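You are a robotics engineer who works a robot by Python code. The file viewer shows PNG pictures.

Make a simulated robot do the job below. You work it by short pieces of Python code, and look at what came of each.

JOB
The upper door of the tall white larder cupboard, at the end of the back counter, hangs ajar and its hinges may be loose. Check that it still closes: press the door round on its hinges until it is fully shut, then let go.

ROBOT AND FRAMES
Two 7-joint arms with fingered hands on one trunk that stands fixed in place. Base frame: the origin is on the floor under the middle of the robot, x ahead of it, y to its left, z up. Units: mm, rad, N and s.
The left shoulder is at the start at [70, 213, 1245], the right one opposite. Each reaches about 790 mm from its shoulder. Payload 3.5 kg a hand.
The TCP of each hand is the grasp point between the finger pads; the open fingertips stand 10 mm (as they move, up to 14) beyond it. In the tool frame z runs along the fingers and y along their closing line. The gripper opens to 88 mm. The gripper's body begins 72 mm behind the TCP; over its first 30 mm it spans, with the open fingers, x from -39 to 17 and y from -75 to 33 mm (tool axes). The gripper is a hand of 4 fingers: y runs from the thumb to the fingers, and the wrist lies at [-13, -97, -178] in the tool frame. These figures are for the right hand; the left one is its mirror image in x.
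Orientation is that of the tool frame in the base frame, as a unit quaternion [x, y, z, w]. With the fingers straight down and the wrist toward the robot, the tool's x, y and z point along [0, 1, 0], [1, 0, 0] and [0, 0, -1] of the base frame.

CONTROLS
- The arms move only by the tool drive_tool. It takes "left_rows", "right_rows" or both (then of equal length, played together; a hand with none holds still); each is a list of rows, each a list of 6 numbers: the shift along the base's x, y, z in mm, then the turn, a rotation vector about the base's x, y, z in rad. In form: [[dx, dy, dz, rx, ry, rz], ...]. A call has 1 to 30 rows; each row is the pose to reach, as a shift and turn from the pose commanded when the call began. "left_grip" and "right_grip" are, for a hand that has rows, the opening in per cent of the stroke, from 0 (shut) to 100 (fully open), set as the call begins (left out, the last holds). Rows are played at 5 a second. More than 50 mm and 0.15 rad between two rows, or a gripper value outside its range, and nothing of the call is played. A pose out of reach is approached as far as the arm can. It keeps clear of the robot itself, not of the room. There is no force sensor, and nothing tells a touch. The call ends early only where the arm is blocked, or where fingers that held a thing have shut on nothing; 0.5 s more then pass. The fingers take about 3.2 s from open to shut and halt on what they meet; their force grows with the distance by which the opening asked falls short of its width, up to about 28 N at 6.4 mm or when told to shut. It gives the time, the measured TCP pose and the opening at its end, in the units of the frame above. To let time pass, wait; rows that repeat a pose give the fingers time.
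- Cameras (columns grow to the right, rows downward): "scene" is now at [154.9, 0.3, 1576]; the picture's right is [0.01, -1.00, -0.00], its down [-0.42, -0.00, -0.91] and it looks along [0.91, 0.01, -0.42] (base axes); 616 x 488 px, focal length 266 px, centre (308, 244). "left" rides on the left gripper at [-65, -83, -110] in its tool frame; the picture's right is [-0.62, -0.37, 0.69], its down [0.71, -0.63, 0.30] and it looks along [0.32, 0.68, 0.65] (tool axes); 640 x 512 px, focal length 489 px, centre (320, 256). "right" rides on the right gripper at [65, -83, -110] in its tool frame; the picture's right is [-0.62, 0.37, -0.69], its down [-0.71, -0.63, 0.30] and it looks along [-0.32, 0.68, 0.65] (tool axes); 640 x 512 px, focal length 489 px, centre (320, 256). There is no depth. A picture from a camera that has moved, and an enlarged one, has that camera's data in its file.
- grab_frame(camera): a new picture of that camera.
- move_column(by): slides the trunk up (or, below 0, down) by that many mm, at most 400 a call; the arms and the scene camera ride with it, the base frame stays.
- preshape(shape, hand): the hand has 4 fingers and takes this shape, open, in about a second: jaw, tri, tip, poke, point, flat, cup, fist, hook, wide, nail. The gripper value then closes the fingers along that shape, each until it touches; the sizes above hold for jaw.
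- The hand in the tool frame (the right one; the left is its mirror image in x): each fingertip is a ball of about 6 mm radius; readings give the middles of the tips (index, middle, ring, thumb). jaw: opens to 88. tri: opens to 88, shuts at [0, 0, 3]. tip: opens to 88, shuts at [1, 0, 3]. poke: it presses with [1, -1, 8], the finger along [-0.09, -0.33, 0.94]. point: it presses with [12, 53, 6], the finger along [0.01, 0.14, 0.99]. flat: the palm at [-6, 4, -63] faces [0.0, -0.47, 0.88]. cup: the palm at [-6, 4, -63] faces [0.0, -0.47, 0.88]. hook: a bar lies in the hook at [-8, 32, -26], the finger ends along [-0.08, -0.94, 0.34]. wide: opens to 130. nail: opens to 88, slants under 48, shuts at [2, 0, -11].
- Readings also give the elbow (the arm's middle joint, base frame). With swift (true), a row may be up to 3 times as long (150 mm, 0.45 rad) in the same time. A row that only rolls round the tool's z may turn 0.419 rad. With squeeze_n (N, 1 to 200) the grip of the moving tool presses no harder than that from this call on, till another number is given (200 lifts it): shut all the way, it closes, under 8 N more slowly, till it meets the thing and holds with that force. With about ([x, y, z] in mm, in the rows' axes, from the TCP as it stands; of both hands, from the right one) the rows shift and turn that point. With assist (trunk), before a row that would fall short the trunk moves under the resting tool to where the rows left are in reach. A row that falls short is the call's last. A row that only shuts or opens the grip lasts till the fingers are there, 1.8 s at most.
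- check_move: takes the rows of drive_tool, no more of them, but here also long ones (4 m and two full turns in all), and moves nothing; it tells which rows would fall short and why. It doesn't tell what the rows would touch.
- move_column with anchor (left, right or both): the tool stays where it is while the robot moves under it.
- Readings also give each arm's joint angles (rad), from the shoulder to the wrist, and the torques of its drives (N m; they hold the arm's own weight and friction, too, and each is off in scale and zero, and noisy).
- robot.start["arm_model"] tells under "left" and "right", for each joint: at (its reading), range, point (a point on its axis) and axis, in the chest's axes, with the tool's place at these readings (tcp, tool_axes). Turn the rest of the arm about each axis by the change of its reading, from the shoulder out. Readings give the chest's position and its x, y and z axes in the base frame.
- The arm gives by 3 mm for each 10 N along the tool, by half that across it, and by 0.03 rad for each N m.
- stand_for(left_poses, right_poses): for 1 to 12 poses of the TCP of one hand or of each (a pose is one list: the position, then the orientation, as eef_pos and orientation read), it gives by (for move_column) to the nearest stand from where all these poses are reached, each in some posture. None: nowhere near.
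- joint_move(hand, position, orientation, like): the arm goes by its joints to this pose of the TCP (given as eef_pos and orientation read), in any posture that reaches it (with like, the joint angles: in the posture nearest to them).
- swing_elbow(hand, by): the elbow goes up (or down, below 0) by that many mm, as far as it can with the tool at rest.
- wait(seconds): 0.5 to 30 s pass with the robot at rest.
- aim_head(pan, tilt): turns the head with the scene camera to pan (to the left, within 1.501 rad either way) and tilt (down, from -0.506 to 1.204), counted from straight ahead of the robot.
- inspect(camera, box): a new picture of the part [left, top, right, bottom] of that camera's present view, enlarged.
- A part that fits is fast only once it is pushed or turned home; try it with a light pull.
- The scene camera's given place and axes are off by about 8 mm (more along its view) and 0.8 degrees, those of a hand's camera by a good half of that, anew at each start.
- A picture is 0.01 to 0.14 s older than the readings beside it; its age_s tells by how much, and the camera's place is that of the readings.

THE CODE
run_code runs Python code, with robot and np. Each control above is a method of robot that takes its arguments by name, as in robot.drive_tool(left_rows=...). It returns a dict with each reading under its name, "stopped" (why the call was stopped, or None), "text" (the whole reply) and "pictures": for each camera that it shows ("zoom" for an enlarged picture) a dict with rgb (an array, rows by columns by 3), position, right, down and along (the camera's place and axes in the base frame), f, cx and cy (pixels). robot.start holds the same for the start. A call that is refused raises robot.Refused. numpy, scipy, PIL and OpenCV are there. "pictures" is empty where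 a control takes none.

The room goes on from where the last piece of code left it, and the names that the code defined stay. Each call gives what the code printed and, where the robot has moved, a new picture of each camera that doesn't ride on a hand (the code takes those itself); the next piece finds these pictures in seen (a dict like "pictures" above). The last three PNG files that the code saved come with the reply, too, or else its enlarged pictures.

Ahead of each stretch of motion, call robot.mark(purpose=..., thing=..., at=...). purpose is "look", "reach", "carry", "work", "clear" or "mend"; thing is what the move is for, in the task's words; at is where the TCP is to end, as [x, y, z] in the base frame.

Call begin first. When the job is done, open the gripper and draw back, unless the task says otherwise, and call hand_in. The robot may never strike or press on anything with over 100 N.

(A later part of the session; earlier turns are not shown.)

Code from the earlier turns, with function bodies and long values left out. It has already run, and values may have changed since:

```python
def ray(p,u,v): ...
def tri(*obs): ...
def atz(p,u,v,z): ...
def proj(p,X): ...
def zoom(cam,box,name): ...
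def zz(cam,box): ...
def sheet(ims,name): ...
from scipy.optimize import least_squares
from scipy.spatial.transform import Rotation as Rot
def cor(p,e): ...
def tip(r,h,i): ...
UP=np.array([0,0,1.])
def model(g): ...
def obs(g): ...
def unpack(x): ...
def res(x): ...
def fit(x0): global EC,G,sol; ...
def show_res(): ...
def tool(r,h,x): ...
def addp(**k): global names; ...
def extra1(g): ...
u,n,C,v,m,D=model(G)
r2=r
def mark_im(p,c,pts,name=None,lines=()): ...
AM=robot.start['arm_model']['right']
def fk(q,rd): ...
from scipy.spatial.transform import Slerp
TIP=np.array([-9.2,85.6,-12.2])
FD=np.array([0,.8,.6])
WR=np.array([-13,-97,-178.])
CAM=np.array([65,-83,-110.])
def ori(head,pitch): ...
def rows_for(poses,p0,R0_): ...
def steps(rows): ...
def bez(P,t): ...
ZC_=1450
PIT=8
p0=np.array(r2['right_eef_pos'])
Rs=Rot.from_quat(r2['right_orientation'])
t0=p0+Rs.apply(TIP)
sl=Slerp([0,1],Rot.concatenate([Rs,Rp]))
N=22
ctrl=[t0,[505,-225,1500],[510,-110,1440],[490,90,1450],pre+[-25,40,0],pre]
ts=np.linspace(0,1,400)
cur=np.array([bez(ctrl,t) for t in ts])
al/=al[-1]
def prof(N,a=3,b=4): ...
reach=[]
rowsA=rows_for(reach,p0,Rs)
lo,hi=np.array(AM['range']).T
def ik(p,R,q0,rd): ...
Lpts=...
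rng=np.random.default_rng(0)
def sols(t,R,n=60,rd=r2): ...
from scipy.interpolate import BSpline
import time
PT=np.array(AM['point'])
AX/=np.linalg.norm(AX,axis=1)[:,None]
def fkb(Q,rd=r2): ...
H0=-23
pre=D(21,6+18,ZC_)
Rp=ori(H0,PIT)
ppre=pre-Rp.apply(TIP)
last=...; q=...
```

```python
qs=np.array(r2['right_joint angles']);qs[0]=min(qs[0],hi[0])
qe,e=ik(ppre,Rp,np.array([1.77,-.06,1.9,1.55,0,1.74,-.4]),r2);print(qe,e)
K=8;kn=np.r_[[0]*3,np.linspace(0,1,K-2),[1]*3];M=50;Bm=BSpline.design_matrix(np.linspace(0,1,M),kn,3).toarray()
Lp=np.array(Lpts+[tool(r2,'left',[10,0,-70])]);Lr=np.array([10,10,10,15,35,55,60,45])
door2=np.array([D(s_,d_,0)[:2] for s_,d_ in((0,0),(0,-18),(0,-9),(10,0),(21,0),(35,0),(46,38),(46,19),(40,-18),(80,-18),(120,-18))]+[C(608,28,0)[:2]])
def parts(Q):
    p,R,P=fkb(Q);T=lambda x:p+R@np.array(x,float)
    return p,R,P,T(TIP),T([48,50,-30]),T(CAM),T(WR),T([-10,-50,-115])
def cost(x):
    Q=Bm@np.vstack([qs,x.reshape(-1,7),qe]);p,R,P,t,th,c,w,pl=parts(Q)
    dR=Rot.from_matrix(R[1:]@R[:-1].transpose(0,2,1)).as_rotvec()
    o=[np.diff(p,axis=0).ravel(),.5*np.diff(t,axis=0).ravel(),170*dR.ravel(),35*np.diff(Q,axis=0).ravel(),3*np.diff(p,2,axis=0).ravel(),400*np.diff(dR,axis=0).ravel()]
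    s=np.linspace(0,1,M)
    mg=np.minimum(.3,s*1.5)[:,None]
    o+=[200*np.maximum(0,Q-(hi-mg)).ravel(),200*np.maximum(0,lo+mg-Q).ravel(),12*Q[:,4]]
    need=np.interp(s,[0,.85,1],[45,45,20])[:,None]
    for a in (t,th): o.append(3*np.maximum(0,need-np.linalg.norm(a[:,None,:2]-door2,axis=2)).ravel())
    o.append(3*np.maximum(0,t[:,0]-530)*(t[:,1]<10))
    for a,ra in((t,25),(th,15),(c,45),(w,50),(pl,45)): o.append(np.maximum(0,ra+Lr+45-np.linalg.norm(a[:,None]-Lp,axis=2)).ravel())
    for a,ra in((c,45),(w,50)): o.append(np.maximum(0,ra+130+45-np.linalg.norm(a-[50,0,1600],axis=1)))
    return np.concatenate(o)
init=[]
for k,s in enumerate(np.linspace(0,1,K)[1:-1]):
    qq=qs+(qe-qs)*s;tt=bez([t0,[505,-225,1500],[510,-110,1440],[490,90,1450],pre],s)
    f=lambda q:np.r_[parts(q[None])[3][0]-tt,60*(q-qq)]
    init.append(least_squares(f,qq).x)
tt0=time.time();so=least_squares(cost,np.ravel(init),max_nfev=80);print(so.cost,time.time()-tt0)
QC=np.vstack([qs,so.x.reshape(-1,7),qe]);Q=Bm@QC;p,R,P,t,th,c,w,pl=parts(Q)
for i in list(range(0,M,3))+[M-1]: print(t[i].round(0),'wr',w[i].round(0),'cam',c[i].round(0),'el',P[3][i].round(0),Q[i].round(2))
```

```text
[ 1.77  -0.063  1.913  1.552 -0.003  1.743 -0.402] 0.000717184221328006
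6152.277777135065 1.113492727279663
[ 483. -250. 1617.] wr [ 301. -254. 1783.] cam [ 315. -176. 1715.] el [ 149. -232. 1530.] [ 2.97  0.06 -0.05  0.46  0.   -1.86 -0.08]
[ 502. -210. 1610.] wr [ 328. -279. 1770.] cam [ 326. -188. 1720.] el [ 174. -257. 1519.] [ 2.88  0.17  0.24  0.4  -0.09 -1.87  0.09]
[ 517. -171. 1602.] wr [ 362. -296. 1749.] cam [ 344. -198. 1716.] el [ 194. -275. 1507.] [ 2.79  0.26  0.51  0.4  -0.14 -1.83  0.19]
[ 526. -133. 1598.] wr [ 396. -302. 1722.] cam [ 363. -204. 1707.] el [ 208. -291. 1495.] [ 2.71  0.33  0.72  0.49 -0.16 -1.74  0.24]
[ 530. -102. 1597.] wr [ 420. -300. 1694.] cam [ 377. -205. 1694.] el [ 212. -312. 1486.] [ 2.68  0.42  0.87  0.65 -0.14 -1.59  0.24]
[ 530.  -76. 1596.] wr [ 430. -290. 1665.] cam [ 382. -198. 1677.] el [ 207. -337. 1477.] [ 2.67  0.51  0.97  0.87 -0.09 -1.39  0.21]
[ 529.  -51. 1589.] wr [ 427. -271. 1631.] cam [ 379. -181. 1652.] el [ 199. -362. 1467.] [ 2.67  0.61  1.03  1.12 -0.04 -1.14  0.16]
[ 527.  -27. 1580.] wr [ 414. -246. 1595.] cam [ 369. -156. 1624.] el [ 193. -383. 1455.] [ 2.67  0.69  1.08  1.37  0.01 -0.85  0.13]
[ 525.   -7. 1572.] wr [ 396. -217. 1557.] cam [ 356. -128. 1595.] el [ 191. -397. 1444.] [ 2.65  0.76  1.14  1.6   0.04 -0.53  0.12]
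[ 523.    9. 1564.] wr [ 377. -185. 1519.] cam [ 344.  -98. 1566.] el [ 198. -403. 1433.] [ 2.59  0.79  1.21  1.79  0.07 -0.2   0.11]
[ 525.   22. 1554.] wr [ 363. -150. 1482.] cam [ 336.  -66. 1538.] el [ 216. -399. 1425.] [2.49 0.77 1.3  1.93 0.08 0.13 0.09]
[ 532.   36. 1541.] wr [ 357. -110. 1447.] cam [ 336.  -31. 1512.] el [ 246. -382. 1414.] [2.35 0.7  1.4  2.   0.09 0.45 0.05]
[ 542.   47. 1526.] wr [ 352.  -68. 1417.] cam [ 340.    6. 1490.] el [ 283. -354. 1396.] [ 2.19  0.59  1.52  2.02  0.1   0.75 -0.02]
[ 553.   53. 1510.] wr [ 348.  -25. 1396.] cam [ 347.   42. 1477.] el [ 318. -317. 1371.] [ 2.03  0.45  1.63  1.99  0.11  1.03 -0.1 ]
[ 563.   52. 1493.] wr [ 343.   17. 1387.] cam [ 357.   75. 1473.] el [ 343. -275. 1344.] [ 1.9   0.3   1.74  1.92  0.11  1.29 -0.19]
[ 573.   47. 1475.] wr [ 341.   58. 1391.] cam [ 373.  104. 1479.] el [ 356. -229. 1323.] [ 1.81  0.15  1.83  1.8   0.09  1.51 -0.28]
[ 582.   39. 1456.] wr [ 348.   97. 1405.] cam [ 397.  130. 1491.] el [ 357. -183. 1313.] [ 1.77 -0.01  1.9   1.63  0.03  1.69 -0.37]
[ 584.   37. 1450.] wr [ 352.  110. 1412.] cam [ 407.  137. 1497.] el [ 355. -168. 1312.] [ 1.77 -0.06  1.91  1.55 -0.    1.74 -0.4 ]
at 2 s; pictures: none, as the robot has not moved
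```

```python
cost0=cost
def cost(x):
    Q=Bm@np.vstack([qs,x.reshape(-1,7),qe]);s=np.linspace(0,1,M)
    return np.r_[cost0(x),100*np.maximum(0,np.minimum(.46+1.6*s,1.2)-Q[:,3])]
so=least_squares(cost,so.x,max_nfev=150);print(so.cost)
QC=np.vstack([qs,so.x.reshape(-1,7),qe]);sp=BSpline(kn,QC,3)
ss=np.linspace(0,1,400);p,R,P,t,th,c,w,pl=parts(sp(ss));RR=Rot.from_matrix(R)
dl=np.sqrt((np.linalg.norm(np.diff(p,axis=0),axis=1)/40)**2+((RR[1:]*RR[:-1].inv()).magnitude()/.13)**2+(np.abs(np.diff(sp(ss),axis=0)).max(1)/.3)**2);al=np.r_[0,np.cumsum(dl)];print(al[-1]);al/=al[-1]
sN=np.interp(prof(28,3,4),al,ss);QN=sp(sN);p,R,P,t,th,c,w,pl=parts(QN)
off=t0-parts(qs[None])[3][0]
reach=[(t[i]+off*(1-sN[i]),Rot.from_matrix(R[i])) for i in range(len(sN))]
rowsA=rows_for(reach,p0,Rs);print(steps(rowsA))
for i in range(0,28,2): print(reach[i][0].round(0),'th',th[i].round(0),'wr',w[i].round(0),'cam',c[i].round(0),QN[i].round(2))
print(robot.check_move(right_rows=rowsA)['text'])
# closing arc: a = opening angle of the door
A0=G['phi']-G['th'];Ec=C(G['ps0']-2.5,0,0);Eo=D(0,0,0)
Rz=lambda a:Rot.from_rotvec([0,0,a]).as_matrix()
HG=np.r_[np.linalg.solve((np.eye(3)-Rz(-A0))[:2,:2],(Eo-Rz(-A0)@Ec)[:2]),0];print('hinge',HG,np.degrees(A0))
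def onDoor(a,s=21,d=6,z=ZC_): return HG+Rz(-a)@(Ec-u*s+n*d+UP*z-HG)
def arcpose(a):
    k=np.clip(1-a/A0,0,1);return onDoor(a),ori(H0+(-44-H0)*(1-(1-k)**1.6),PIT)
arc=[arcpose(a) for a in np.linspace(A0,-.015,12)]
q=qe
for tt,R_ in arc:
    q,e=ik(tt-R_.apply(TIP),R_,q,r2);print(tt.round(0),q.round(2),round(e,1))
print(robot.check_move(right_rows=rows_for(reach[1::2]+arc,p0,Rs))['text'])
```

```text
6526.677359858877
29.836050577718463
(array([ 3.5,  8.6, 13.8, 15.6, 15.9, 16.5, 17.3, 18.7, 20.1, 22.2, 24.1, 24.7, 24.3, 23.1, 21.5, 20.1, 19.9, 21. , 21.3, 20.2, 18.1, 15.5, 13.9, 13.6, 12.6,
        8.9,  5.4,  2.2]), array([0.033, 0.076, 0.121, 0.135, 0.136, 0.136, 0.136, 0.135, 0.127, 0.111, 0.099, 0.095, 0.096, 0.098, 0.101, 0.103, 0.104, 0.103, 0.105, 0.111, 0.119,
       0.127, 0.133, 0.138, 0.13 , 0.095, 0.059, 0.024]))
[ 489. -247. 1614.] th [ 449. -190. 1634.] wr [ 304. -258. 1781.] cam [ 316. -178. 1715.] [ 2.96  0.08 -0.02  0.47 -0.02 -1.86 -0.05]
[ 501. -222. 1598.] th [ 456. -174. 1628.] wr [ 326. -280. 1767.] cam [ 326. -190. 1714.] [ 2.92  0.18  0.19  0.49 -0.13 -1.85  0.11]
[ 514. -186. 1580.] th [ 464. -152. 1621.] wr [ 363. -304. 1739.] cam [ 345. -206. 1706.] [ 2.85  0.31  0.46  0.55 -0.19 -1.8   0.25]
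[ 525. -146. 1566.] th [ 473. -129. 1614.] wr [ 405. -317. 1700.] cam [ 370. -219. 1689.] [ 2.75  0.42  0.7   0.67 -0.18 -1.7   0.29]
[ 532. -104. 1559.] th [ 481. -104. 1610.] wr [ 435. -312. 1650.] cam [ 390. -219. 1662.] [ 2.67  0.56  0.9   0.91 -0.12 -1.47  0.26]
[ 532.  -64. 1557.] th [ 479.  -73. 1604.] wr [ 429. -284. 1599.] cam [ 384. -194. 1628.] [ 2.67  0.7   1.01  1.27 -0.04 -1.08  0.21]
[ 530.  -29. 1548.] th [ 473.  -40. 1590.] wr [ 404. -242. 1550.] cam [ 366. -154. 1590.] [ 2.66  0.8   1.08  1.59  0.02 -0.64  0.17]
[ 525.   -2. 1540.] th [ 465.  -12. 1577.] wr [ 377. -196. 1503.] cam [ 346. -110. 1553.] [ 2.59  0.83  1.18  1.85  0.05 -0.2   0.15]
[ 526.   20. 1531.] th [ 463.   13. 1563.] wr [ 357. -145. 1458.] cam [ 334.  -64. 1519.] [2.44 0.79 1.32 2.01 0.08 0.24 0.12]
[ 536.   40. 1516.] th [ 471.   38. 1545.] wr [ 349.  -87. 1416.] cam [ 335.  -12. 1488.] [2.23 0.65 1.47 2.07 0.09 0.67 0.04]
[ 551.   52. 1497.] th [ 488.   57. 1528.] wr [ 344.  -24. 1388.] cam [ 344.   40. 1470.] [ 2.01  0.46  1.63  2.02  0.09  1.06 -0.08]
[ 566.   51. 1479.] th [ 508.   65. 1516.] wr [ 339.   33. 1383.] cam [ 360.   85. 1470.] [ 1.85  0.24  1.78  1.9   0.09  1.38 -0.22]
[ 578.   43. 1461.] th [ 530.   64. 1506.] wr [ 343.   81. 1397.] cam [ 386.  119. 1484.] [ 1.78  0.05  1.87  1.71  0.05  1.62 -0.34]
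[ 584.   38. 1451.] th [ 542.   62. 1502.] wr [ 350.  106. 1410.] cam [ 404.  135. 1495.] [ 1.77 -0.05  1.91  1.58  0.01  1.73 -0.39]
every row is in reach
right fingertips at the last pose, as now bent (base frame): [[571.0, 41.0, 1469.0], [582.0, 37.0, 1451.0], [577.0, 40.0, 1432.0], [533.0, 65.0, 1494.0]]
hinge [1159.559  115.472    0.   ] 34.98243019167325
[ 587.   19. 1450.] [ 1.75 -0.01  1.93  1.61  0.    1.74 -0.41] 0.0
[ 594.  -13. 1450.] [ 1.75  0.06  1.93  1.64  0.01  1.76 -0.42] 0.0
[ 602.  -45. 1450.] [ 1.74  0.12  1.93  1.66  0.01  1.76 -0.42] 0.0
[ 612.  -77. 1450.] [ 1.74  0.19  1.93  1.67  0.01  1.75 -0.42] 0.0
[ 624. -108. 1450.] [ 1.73  0.25  1.92  1.66  0.02  1.73 -0.42] 0.0
[ 637. -138. 1450.] [ 1.73  0.3   1.92  1.64  0.02  1.69 -0.42] 0.0
[ 653. -167. 1450.] [ 1.73  0.35  1.91  1.61  0.02  1.64 -0.42] 0.0
[ 670. -195. 1450.] [ 1.73  0.39  1.9   1.55  0.02  1.58 -0.41] 0.0
[ 688. -223. 1450.] [ 1.73  0.42  1.89  1.48  0.02  1.5  -0.41] 0.0
[ 708. -249. 1450.] [ 1.73  0.44  1.88  1.4   0.01  1.42 -0.41] 0.0
[ 729. -274. 1450.] [ 1.74  0.44  1.87  1.29  0.01  1.33 -0.41] 0.0
[ 752. -298. 1450.] [ 1.74  0.43  1.86  1.16  0.    1.21 -0.41] 0.0
every row is in reach
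right fingertips at the last pose, as now bent (base frame): [[740.0, -289.0, 1469.0], [750.0, -297.0, 1451.0], [746.0, -293.0, 1432.0], [714.0, -254.0, 1494.0]]
at 2 s; pictures: scene
```

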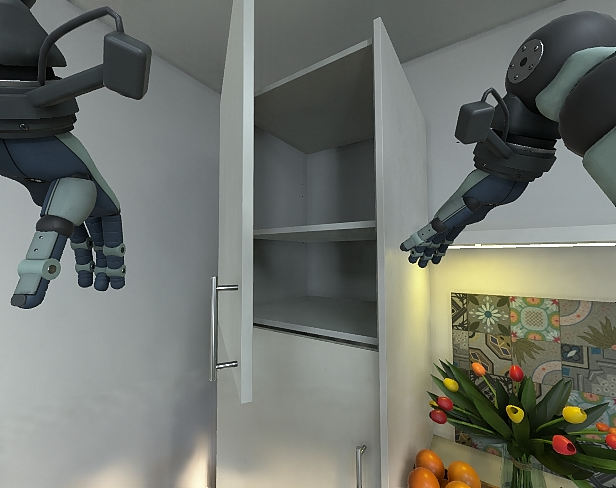

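```python
robot.mark(purpose='reach',thing='upper door of the larder cupboard',at=[float(x) for x in ppre.round(1)])
r=robot.drive_tool(right_rows=rowsA)
def rep(r):
    print('stopped',r['stopped'],'t',r['time_s']);print({k:v for k,v in r.items() if k.startswith('right') or k.startswith('chest')});print('mid tip',tip(r,'right',1))
rep(r);r3=r;print(r['text'][-300:])
V1=zz('scene',[170,270,300,410]);V2=robot.grab_frame(camera='right')['pictures']['right'];V3=robot.grab_frame(camera='left')['pictures']['left']
def doorlines(a):
    f=lambda s,d,z:onDoor(a,s,d,z);zb=G['zE']
    return [(f(0,0,zb),f(0,0,1700)),(f(0,-17.5,zb),f(0,-17.5,1700)),(f(0,0,zb),f(597,0,zb)),(f(G['hs'],38,G['hz0']),f(G['hs'],38,G['hz1'])),(C(G['ps0'],G['pn'],1300),C(G['ps0'],G['pn'],1700)),(C(0,0,G['zt']),C(597,0,G['zt']))]
tp=[tip(r,'right',i) for i in range(3)]
mark_im(V1,'s',tp,'v1.png',doorlines(A0));mark_im(V2,'r',tp,'v2.png',doorlines(A0));mark_im(V3,'l',tp,'v3.png',doorlines(A0))
```

```text
stopped None t 9.0
{'right_eef_pos': [550.2, 117.7, 1452.2], 'right_orientation': [0.642, 0.213, 0.721, -0.149], 'right_finger_gap': 0.1, 'right_shape': 'flat', 'right_fingertips': [[9.6, 78.5, -18.4], [-8.7, 89.0, -16.2], [-25.6, 82.6, -20.3], [33.7, 48.4, -40.2]], 'right_joint angles': [1.717, -0.141, 2.157, 1.508, 0.719, 1.782, 0.077], 'right_joint torques': [12.24, 0.45, 5.39, 0.1, -0.53, 0.23, -0.08], 'right_elbow': [354.3, -146.7, 1302.0], "right joints allow a turn about the tool's z of": [1.222, -1.396], 'chest position': [3.6, 1.4, 1244.2], 'chest axes': [[1.0, 0.0, -0.0027], [0.0, 1.0, -0.0006], [0.0027, 0.0006, 1.0]]}
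mid tip [ 580.845   32.144 1452.534]
 -0.08]
right_elbow: [354.3, -146.7, 1302.0]
right joints allow a turn about the tool's z of: [1.222, -1.396]
trunk travel left (down, up): [-808.0, 32.0]
chest position: [3.6, 1.4, 1244.2]
chest axes: [[1.0, 0.0, -0.0027], [0.0, 1.0, -0.0006], [0.0027, 0.0006, 1.0]]
head pan, tilt: [-0.199, -0.051]
at 9 s; pictures: scene, v1.png, v2.png, v3.png
```

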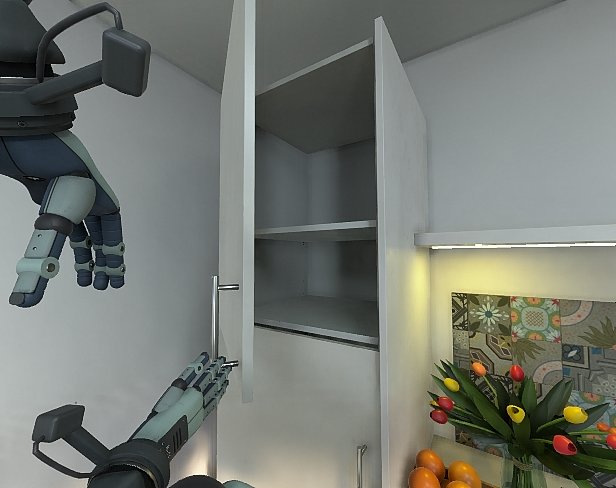

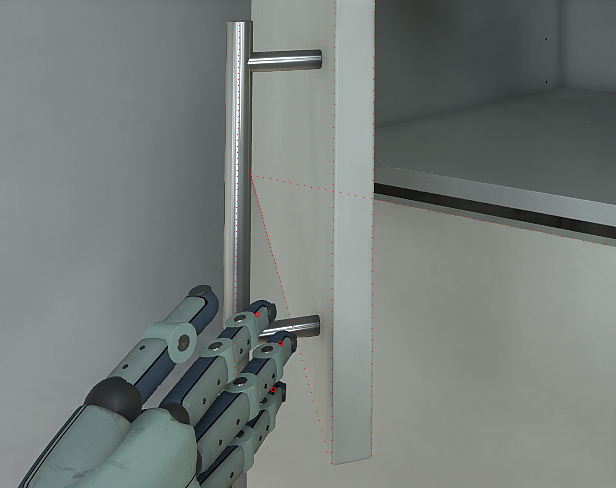

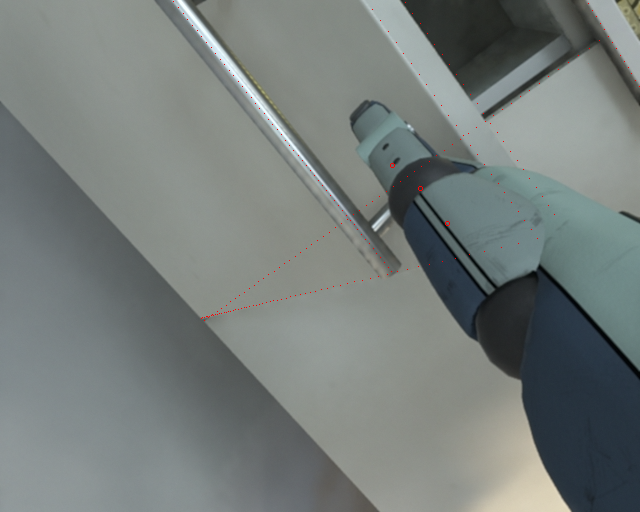

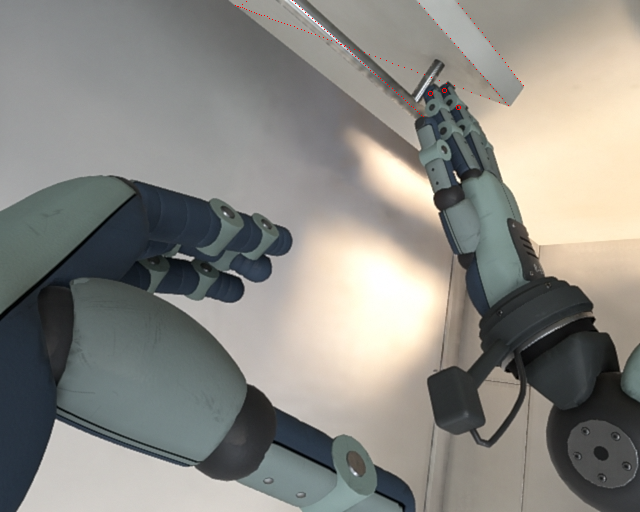

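```python
W1=zz('right',[480,0,640,128]);W2=zz('right',[130,250,290,378]);W3=zz('right',[310,180,470,308]);W4=zz('right',[340,0,500,128])
sheet([W1,W2,W3,W4],'w.png')
```

```text
at 9 s; pictures: w.png
```

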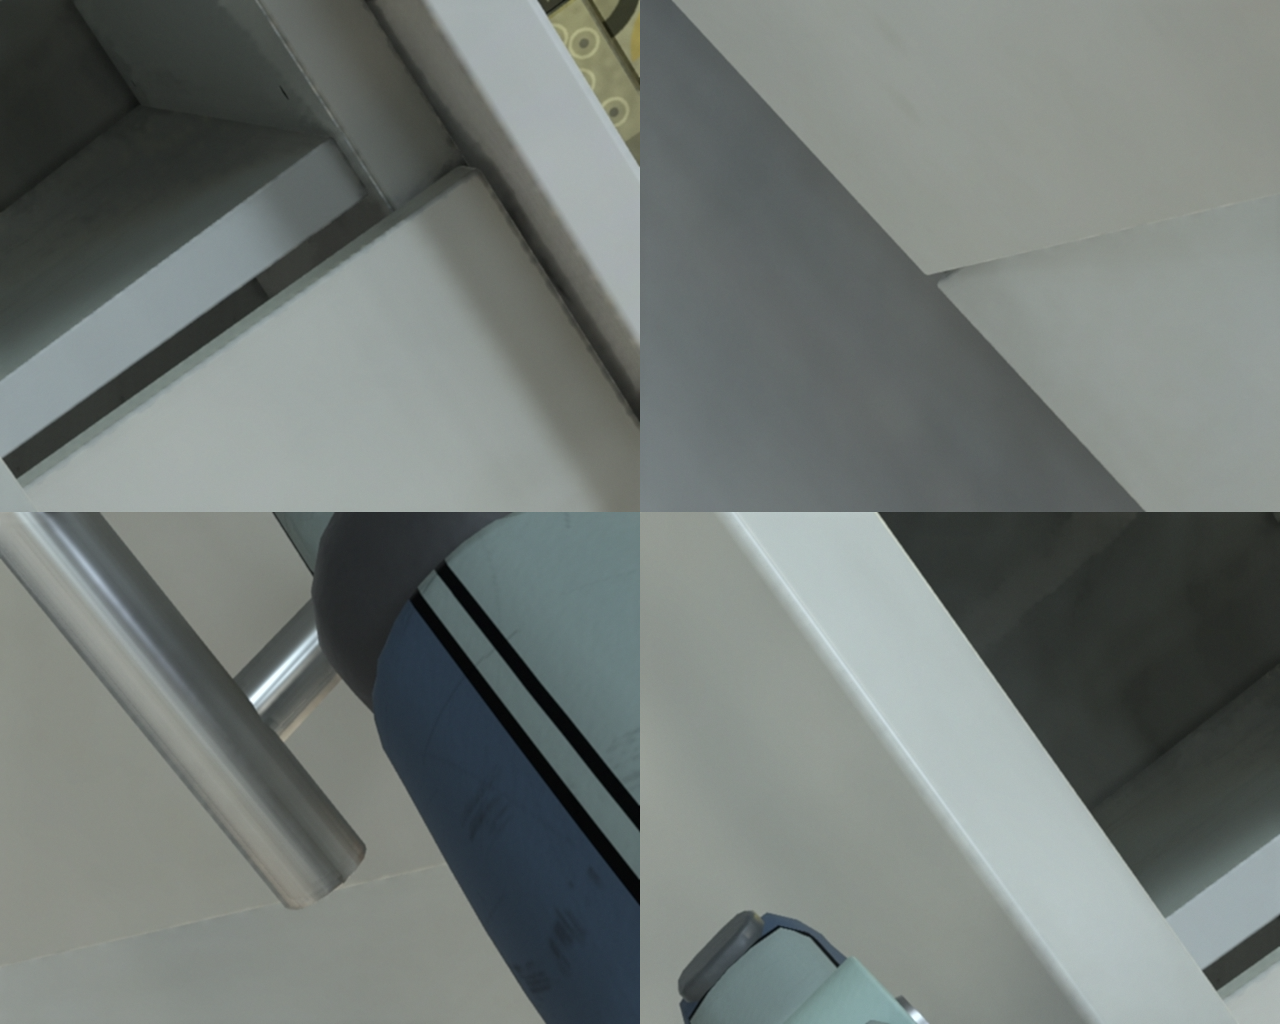

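```python
def extra2(g):
    a,b=extra1(g);u,n,C,v,m,D=model(g)
    a+=[(C(g['W'],0,g['zt']),[('r',W1,479,172)]),(C(0,0,g['zt']),[('r',W2,297,286)]),(D(g['W'],0,g['zE']),[('r',W2,287,275)]),(D(g['hs'],g['hn'],g['hz0']),[('r',W3,325,364,2)])]
    b+=[(C(0,0,g['zt']),u,[('r',W1,25,490)]),(C(g['ps0'],g['pn'],0),UP,[('r',W1,425,0),('r',W1,639,338)]),(C(g['ps1'],g['pn'],0),UP,[('r',W1,535,0),('r',W1,639,168)]),
        (D(0,0,0),UP,[('r',W4,76,0),('r',W4,442,511)]),(D(0,-g['T'],0),UP,[('r',W4,238,0),('r',W4,600,511)]),(D(0,0,g['zE']),v,[('r',W2,639,194),('r',W3,0,453),('r',W3,443,353)]),
        (C(0,g['sn'],g['sz']),u,[('r',W1,0,381),('r',W1,330,139)])]
    return a,b
extra=extra2;fit(sol.x)
u,n,C,v,m,D=model(G)
A0=G['phi']-G['th'];Ec=C(G['W'],0,0);Eo=D(0,0,0)
HG=np.r_[np.linalg.solve((np.eye(3)-Rz(-A0))[:2,:2],(Eo-Rz(-A0)@Ec)[:2]),0];print('hinge',HG,np.degrees(A0),Ec,Eo,C(G['ps0'],G['pn'],0))
TIP=np.array(r3['right_fingertips'][1])
pc=np.array(r3['right_eef_pos']);Rc=Rot.from_quat(r3['right_orientation'])
print('cmd',ppre,'rot err',(Rc*Rp.inv()).as_rotvec())
print(robot.check_move(right_rows=[[0,0,0,0,0,0]])['text'])
```

```text
rms 0.6681387560650821 max 2.8786630332526606 247
phi 3.926 +- 0.002 | Hx 1158.808 +- 2.373 | Hy 111.445 +- 0.786 | zt 1397.388 +- 0.774 | zb 151.271 +- 4.449 | Ex 569.382 +- 0.674 | Ey 9.819 +- 0.329 | zE 1403.208 +- 0.495 | th 3.314 +- 0.001 | T 17.67 +- 0.317 | hs 45.038 +- 0.983 | hn 38.113 +- 0.337 | hz0 1427.079 +- 0.691 | hz1 1595.182 +- 0.56 | ls 551.516 +- 1.638 | lz0 1014.966 +- 1.766 | lz1 1183.041 +- 1.329 | ps0 600.616 +- 1.823 | ps1 617.196 +- 1.824 | pn 29.33 +- 1.75 | pz 2201.557 +- 1.601 | fx 887.035 +- 1.832 | fy 470.846 +- 1.528 | f2 276.739 +- 1.765 | f3 601.917 +- 1.953 | cn 36.499 +- 2.099 | cz 894.142 +- 3.389 | W 596.686 +-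 1.908 | sn -31.369 +- 1.689 | sz 1420.246 +- 0.89 | ax 8.629 +- 0.568 | ay -44.641 +- 0.679 | az -15.62 +- 0.569 | bx 0.972 +- 0.587 | by -47.361 +- 0.661 | bz -27.775 +- 0.543 | cx 1.543 +- 0.595 | cy -44.565 +- 0.662 | cz_ -36.001 +- 0.531 | dx 12.532 +- 0.789 | dy 45.079 +- 1.435 | dz -10.288 +- 0.777 | ex 14.26 +- 0.768 | ey 37.727 +- 1.394 | ez -30.327 +- 0.69 | tz 64.171 +- 0.0 | ty -62.658 +- 0.0 | 
{'s': array([-12.127,  -2.947, -14.474,  -0.002,   0.009,   0.004]), 'l': array([ 8.636, -0.526, -1.427, -0.004, -0.001,  0.   ]), 'r': array([ 1.931,  3.108, -2.948,  0.01 ,  0.003,  0.003])}
hinge [1159.149  114.305    0.   ] 35.084213353205506 [ 736.595 -310.183    0.   ] [569.382   9.819   0.   ] [ 713.089 -292.206    0.   ]
cmd [ 551.251  117.071 1450.599] rot err [-0.003 -0.003 -0.007]
every row is in reach
right fingertips at the last pose, as now bent (base frame): [[571.0, 41.0, 1469.0], [580.0, 33.0, 1451.0], [576.0, 36.0, 1432.0], [534.0, 59.0, 1487.0]]
at 9 s; pictures: scene
```

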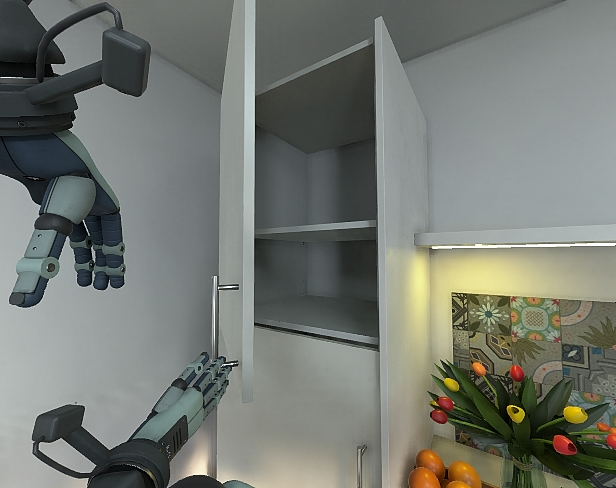

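```python
tc=pc+Rc.apply(TIP);RAD=577.;HE=-41
def pose_at(g):  # g: arc length of the fingertip still to go till the door is shut
    a=g/RAD;k=np.clip(1-a/A0,0,1)
    return onDoor(a,s=19.5,d=6,z=1452),ori(H0+(HE-H0)*(1-(1-k)**1.6),PIT)
g0=A0*RAD+((tc-Eo)@m-6);g1=40
d0=tc-pose_at(g0)[0];dR=(Rc*pose_at(g0)[1].inv()).as_rotvec();print(g0,d0,dR)
w=np.array([3,5,6,7,9,11,13]+[15]*14+[13,11,8,5,2.5]);gs=g0+(g1-g0)*np.cumsum(w)/w.sum()
arc=[]
for g_ in gs:
    t_,R_=pose_at(g_);b=max(0,1-(g0-g_)/15);arc.append((t_+b*d0,Rot.from_rotvec(b*dR)*R_))
rowsB=rows_for(arc,pc,Rc);print(steps(rowsB))
ck=robot.check_move(right_rows=rowsB)['text'];print(ck)
if ck.startswith('every row'):
    robot.mark(purpose='work',thing='upper door of the larder cupboard',at=[float(x) for x in (pc+rowsB[-1][:3]).round(1)])
    r=robot.drive_tool(right_rows=rowsB);rep(r);r4=r;print('aim',arc[-1][0])
    V1=zz('scene',[290,250,430,400]);V2=robot.grab_frame(camera='right')['pictures']['right']
    tp=[tip(r,'right',i) for i in range(3)]
    mark_im(V1,'s',tp,'v1.png',doorlines(g1/RAD));mark_im(V2,'r',tp,'v2.png',doorlines(g1/RAD))
```

```text
367.34553120007735 [-4.573 -0.854  0.534] [-0.003 -0.003 -0.007]
(array([ 3.4,  5.6,  6.7,  7.5,  9.6, 11.8, 14.1, 16.3, 16.4, 16.5, 16.5, 16.6, 16.6, 16.7, 16.7, 16.8, 16.8, 16.8, 16.8, 16.8, 16.7, 14.5, 12.2,  8.9,  5.5,
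        2.8]), array([0.002, 0.003, 0.002, 0.011, 0.013, 0.016, 0.019, 0.021, 0.02 , 0.02 , 0.019, 0.018, 0.017, 0.017, 0.016, 0.015, 0.014, 0.013, 0.012, 0.011, 0.01 ,
       0.008, 0.006, 0.004, 0.002, 0.001]))
every row is in reach
right fingertips at the last pose, as now bent (base frame): [[712.0, -251.0, 1468.0], [719.0, -262.0, 1451.0], [715.0, -258.0, 1432.0], [682.0, -224.0, 1487.0]]
stopped None t 15.1
{'right_eef_pos': [712.7, -171.9, 1451.0], 'right_orientation': [0.668, 0.116, 0.733, -0.047], 'right_finger_gap': 0.1, 'right_shape': 'flat', 'right_fingertips': [[9.8, 82.3, -21.7], [-9.1, 89.6, -17.2], [-25.6, 82.6, -20.3], [33.7, 48.4, -40.2]], 'right_joint angles': [1.878, 0.466, 1.801, 1.353, 0.606, 1.29, 0.194], 'right_joint torques': [14.54, -1.09, 6.03, -0.73, -0.72, 0.28, -0.07], 'right_elbow': [332.4, -322.5, 1334.8], "right joints allow a turn about the tool's z of": [1.92, -3.84], 'chest position': [3.3, 0.0, 1244.7], 'chest axes': [[1.0, 0.0, -0.003], [0.0, 1.0, 0.0004], [0.003, -0.0004, 1.0]]}
mid tip [ 717.038 -263.483 1450.227]
aim [ 718.99  -262.574 1452.   ]
at 15 s; pictures: scene, v1.png, v2.png
```

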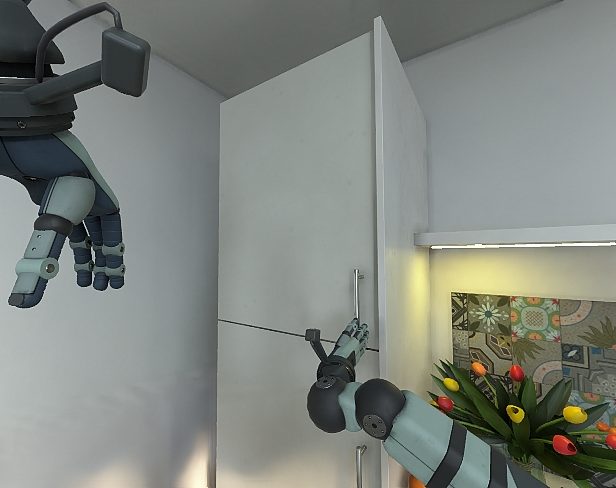

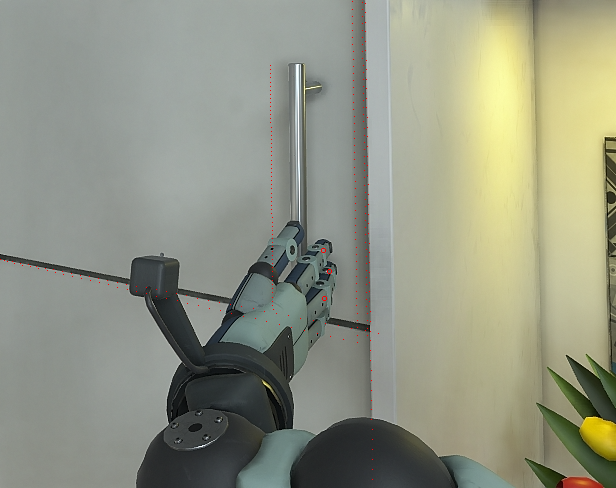

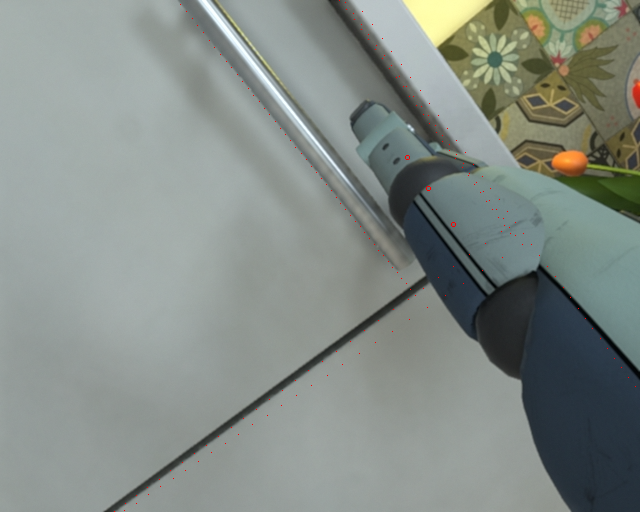

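```python
U1=zz('scene',[310,255,410,335]);U2=zz('scene',[320,5,420,85]);U3=zz('scene',[300,310,400,390]);U4=zz('scene',[205,290,305,370])
sheet([U1,U2,U3,U4],'u.png')
V2=robot.grab_frame(camera='right')['pictures']['right'];mark_im(V2,'r',[],'v2.png',doorlines(0))
U5=zz('right',[320,210,480,338]);mark_im(U5,'r',[onDoor(0,G['hs'],G['hn'],G['hz0'])],'u5.png',doorlines(0))
for a in (0,.25,.5,1,2):
    a_=np.radians(a);print(a,proj(cor(U1,EC['s']),onDoor(a_,G['hs'],G['hn'],G['hz1'])),proj(cor(U5,EC['r']),onDoor(a_,G['hs'],G['hn'],G['hz0'])))
```

```text
0 [287.279  88.417] [354.924 204.724]
0.25 [284.453  88.676] [356.862 211.564]
0.5 [281.585  88.936] [358.762 218.602]
1 [275.722  89.458] [362.449 233.296]
2 [263.484  90.513] [369.321 265.337]
at 15 s; pictures: u.png, v2.png, u5.png
```

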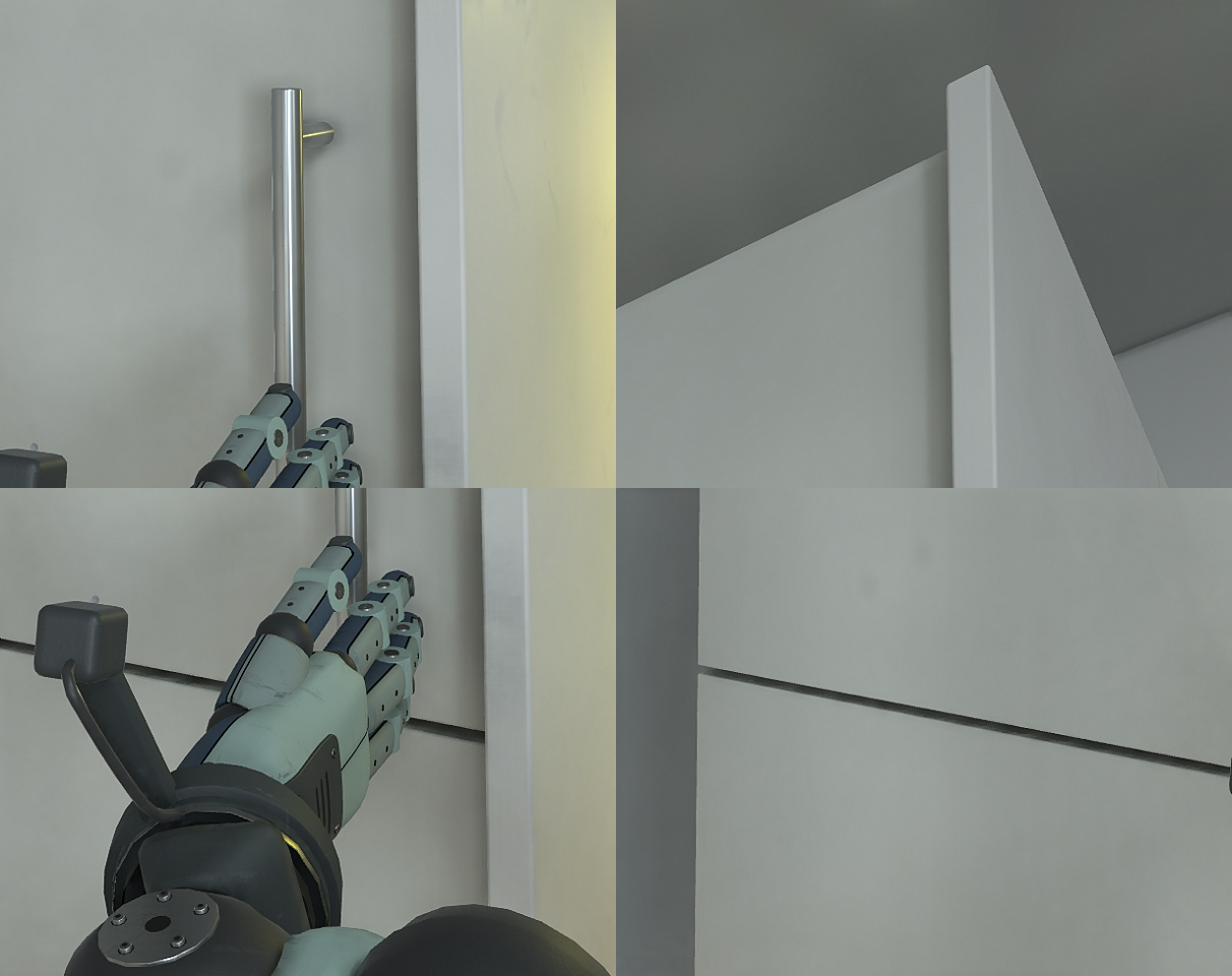

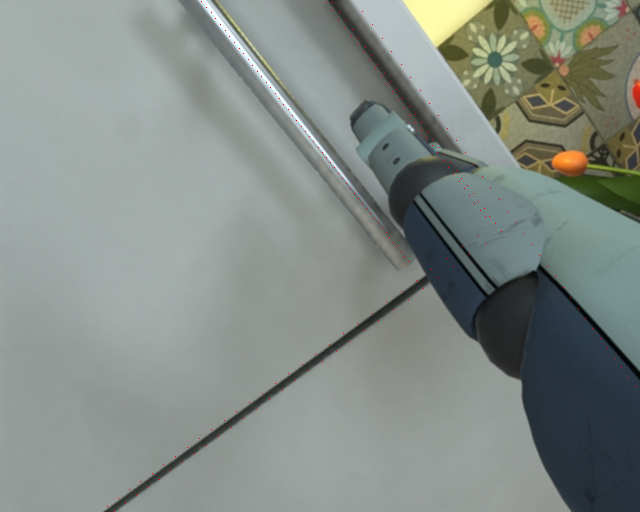

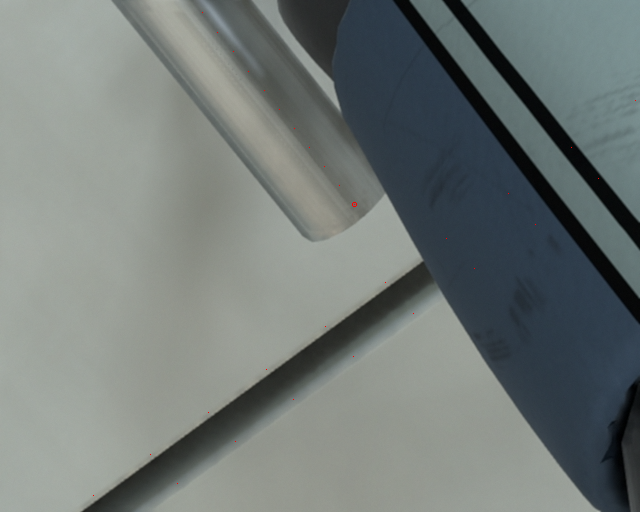

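```python
TIP=np.array(r4['right_fingertips'][1]);pc=np.array(r4['right_eef_pos']);Rc=Rot.from_quat(r4['right_orientation']);tc=pc+Rc.apply(TIP)
tgt=onDoor(0,s=19.5,d=6-2.0,z=tc[2]);dv=tgt-tc;print(dv,(tc-Ec)@n,(Ec-tc)@u)
w=np.array([4,8,9,8,6,4,2.5,1.5]);rowsC=[[*map(float,dv*k),0,0,0] for k in np.cumsum(w)/w.sum()]
robot.mark(purpose='work',thing='upper door of the larder cupboard',at=[float(x) for x in (pc+dv).round(1)])
r=robot.drive_tool(right_rows=rowsC);rep(r);r5=r
print('aim',tgt,'tip off door plane',(tip(r,'right',1)-Ec)@n,'tcp short',(np.array(r['right_eef_pos'])-pc-dv)@n)
U1b=zz('scene',[310,255,410,335]);U3b=zz('scene',[300,300,400,380]);sheet([U1b,U3b],'u.png')
print(proj(cor(U1b,EC['s']),onDoor(0,G['hs'],G['hn'],G['hz1'])))
V2=robot.grab_frame(camera='right')['pictures']['right'];mark_im(V2,'r',[],'v2.png',doorlines(0))
```

```text
[ 30.529 -30.091   0.   ] 46.864163503208026 19.160450643547872
stopped None t 17.0
{'right_eef_pos': [741.1, -198.9, 1451.5], 'right_orientation': [0.669, 0.111, 0.734, -0.043], 'right_finger_gap': 0.1, 'right_shape': 'flat', 'right_fingertips': [[9.8, 82.3, -21.7], [-10.2, 89.4, -16.7], [-25.6, 82.6, -20.3], [33.7, 48.4, -40.2]], 'right_joint angles': [1.922, 0.466, 1.674, 1.21, 0.487, 1.15, 0.166], 'right_joint torques': [14.65, 1.03, 5.75, -2.63, -0.84, 0.23, -0.1], 'right_elbow': [329.8, -317.3, 1342.1], "right joints allow a turn about the tool's z of": [1.396, -5.061], 'chest position': [0.9, 0.6, 1244.6], 'chest axes': [[1.0, 0.0002, -0.0014], [-0.0002, 1.0, -0.0007], [0.0014, 0.0007, 1.0]]}
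mid tip [ 744.814 -290.318 1449.462]
aim [ 747.567 -293.573 1450.227] tip off door plane 8.247856170539128 tcp short 3.6911431147251834
[289.459  91.896]
at 17 s; pictures: scene, u.png, v2.png
```

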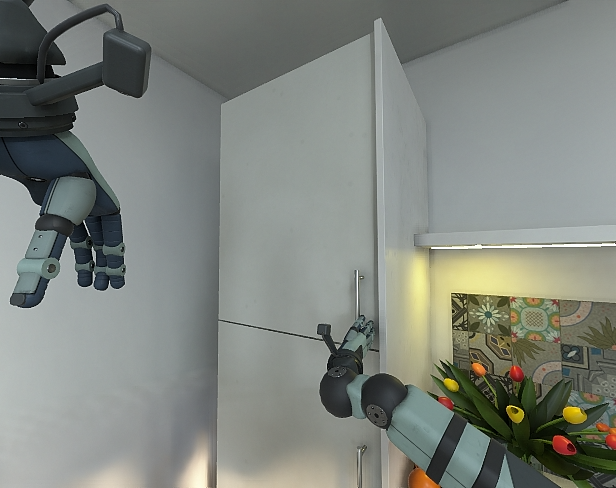

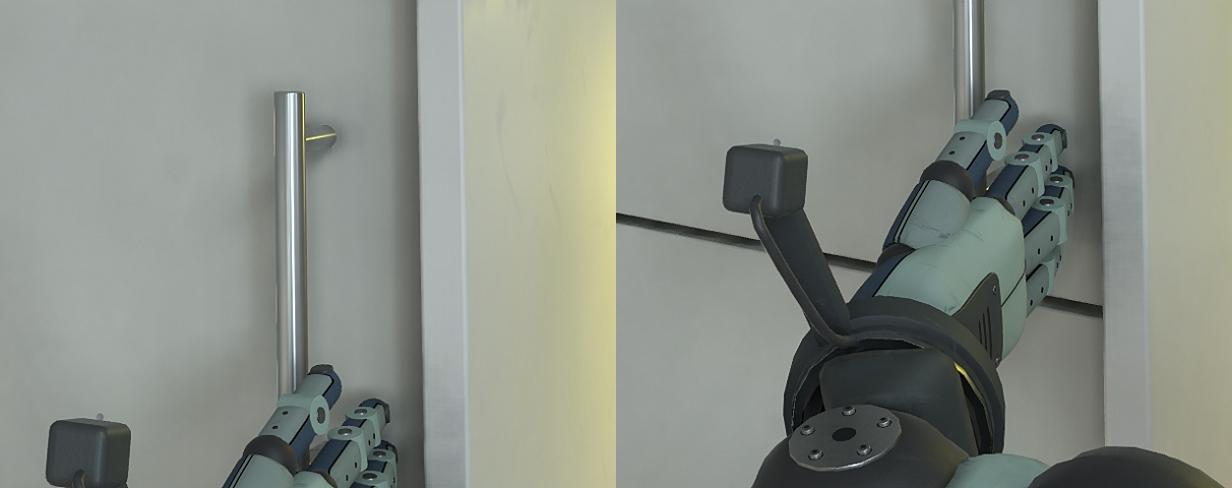

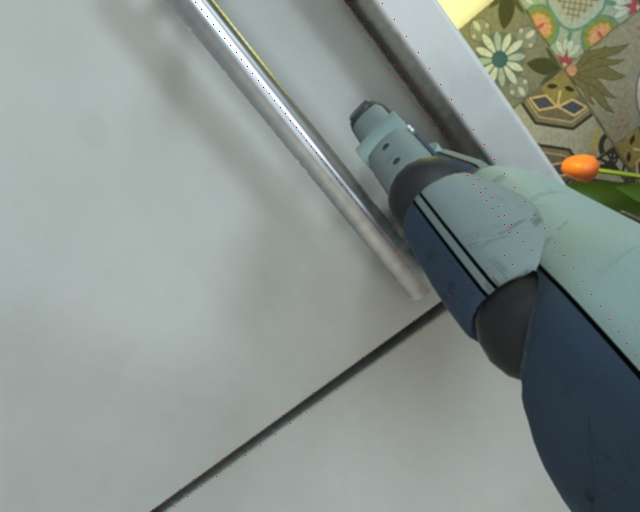

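```python
pc=pc+dv;tc=pc+Rc.apply(TIP)
w=np.array([7,15,22,25,25,25,22,14,6]);ks=np.cumsum(w)/w.sum()
back=[(bez([tc,tc+n*85,tc+n*150+u*45],k),Rot.from_rotvec([0,0,np.radians(12)*k**2])*Rc) for k in ks]
rowsD=rows_for(back,pc,Rc);print(steps(rowsD))
ck=robot.check_move(right_rows=rowsD)['text'];print(ck)
if ck.startswith('every row'):
    robot.mark(purpose='clear',thing='upper door of the larder cupboard',at=[float(x) for x in (pc+rowsD[-1][:3]).round(1)])
    r=robot.drive_tool(right_rows=rowsD,right_grip=100);rep(r)
    time.sleep(2)
    U1c=zz('scene',[310,255,410,335]);U3c=zz('scene',[300,300,400,380]);sheet([U1c,U3c],'u.png')
    print(proj(cor(U1c,EC['s']),onDoor(0,G['hs'],G['hn'],G['hz1'])))
    V2=robot.grab_frame(camera='right')['pictures']['right'];mark_im(V2,'r',[],'v2.png',doorlines(0))
```

```text
(array([ 7.4, 15.8, 23.1, 26.4, 26.9, 27.6, 25.1, 16.4,  7.2]), array([0.   , 0.004, 0.012, 0.023, 0.033, 0.043, 0.046, 0.033, 0.015]))
every row is in reach
right fingertips at the last pose, as now bent (base frame): [[601.0, -213.0, 1468.0], [610.0, -218.0, 1450.0], [607.0, -214.0, 1432.0], [567.0, -188.0, 1487.0]]
stopped None t 19.3
{'right_eef_pos': [587.1, -130.9, 1450.4], 'right_orientation': [0.654, 0.183, 0.724, -0.121], 'right_finger_gap': 0.1, 'right_shape': 'flat', 'right_fingertips': [[9.8, 82.3, -21.7], [-8.7, 86.5, -13.0], [-25.6, 82.6, -20.3], [33.7, 48.4, -40.2]], 'right_joint angles': [1.375, 0.412, 2.571, 1.965, 0.642, 1.602, -0.325], 'right_joint torques': [13.39, 0.53, 4.11, -0.08, -0.5, -0.26, -0.02], 'right_elbow': [345.6, -317.9, 1215.3], "right joints allow a turn about the tool's z of": [0.0, -0.175], 'chest position': [2.8, 0.4, 1246.0], 'chest axes': [[1.0, -0.0001, -0.0026], [0.0001, 1.0, 0.0002], [0.0026, -0.0002, 1.0]]}
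mid tip [ 612.228 -215.134 1449.998]
[287.426  90.336]
at 19 s; pictures: scene, u.png, v2.png
```

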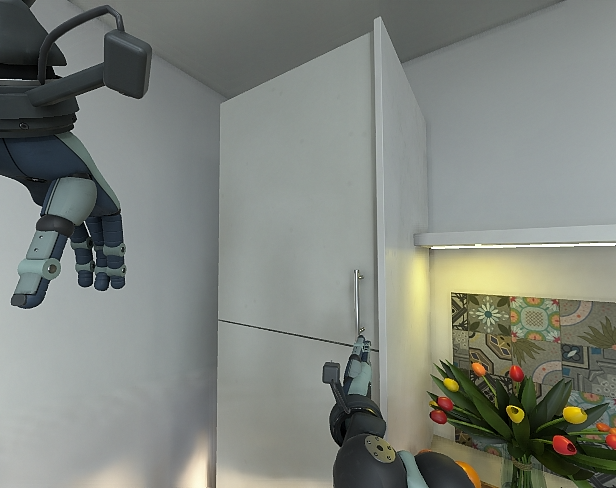

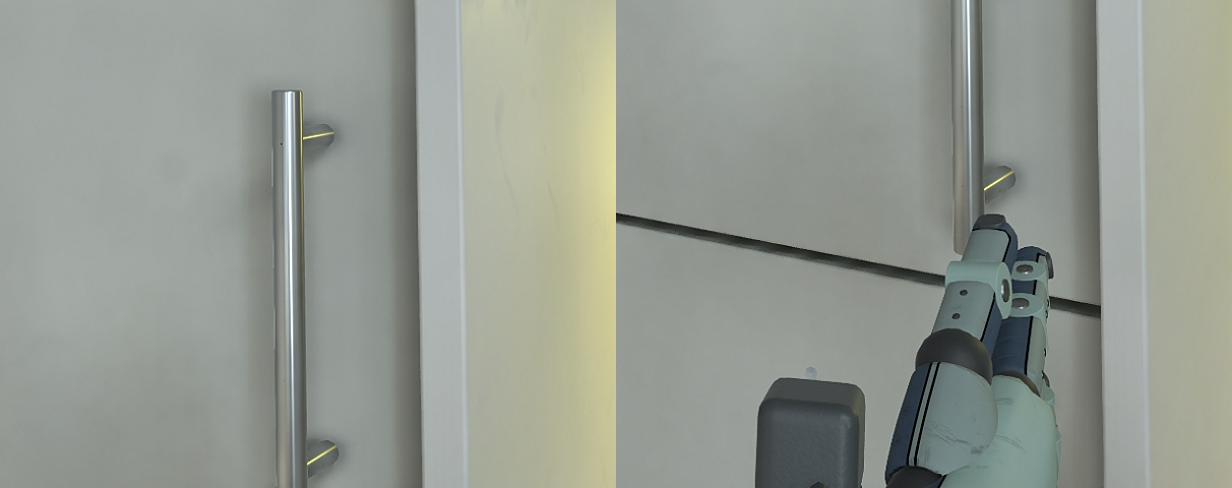

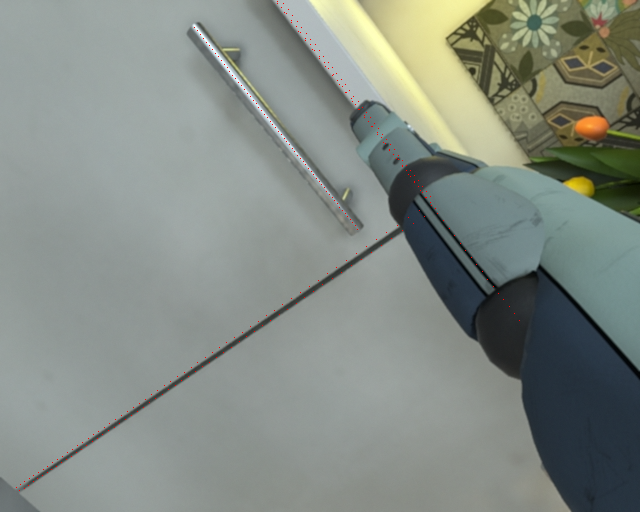

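Request:
hand_in()

```text
Handed in.
```

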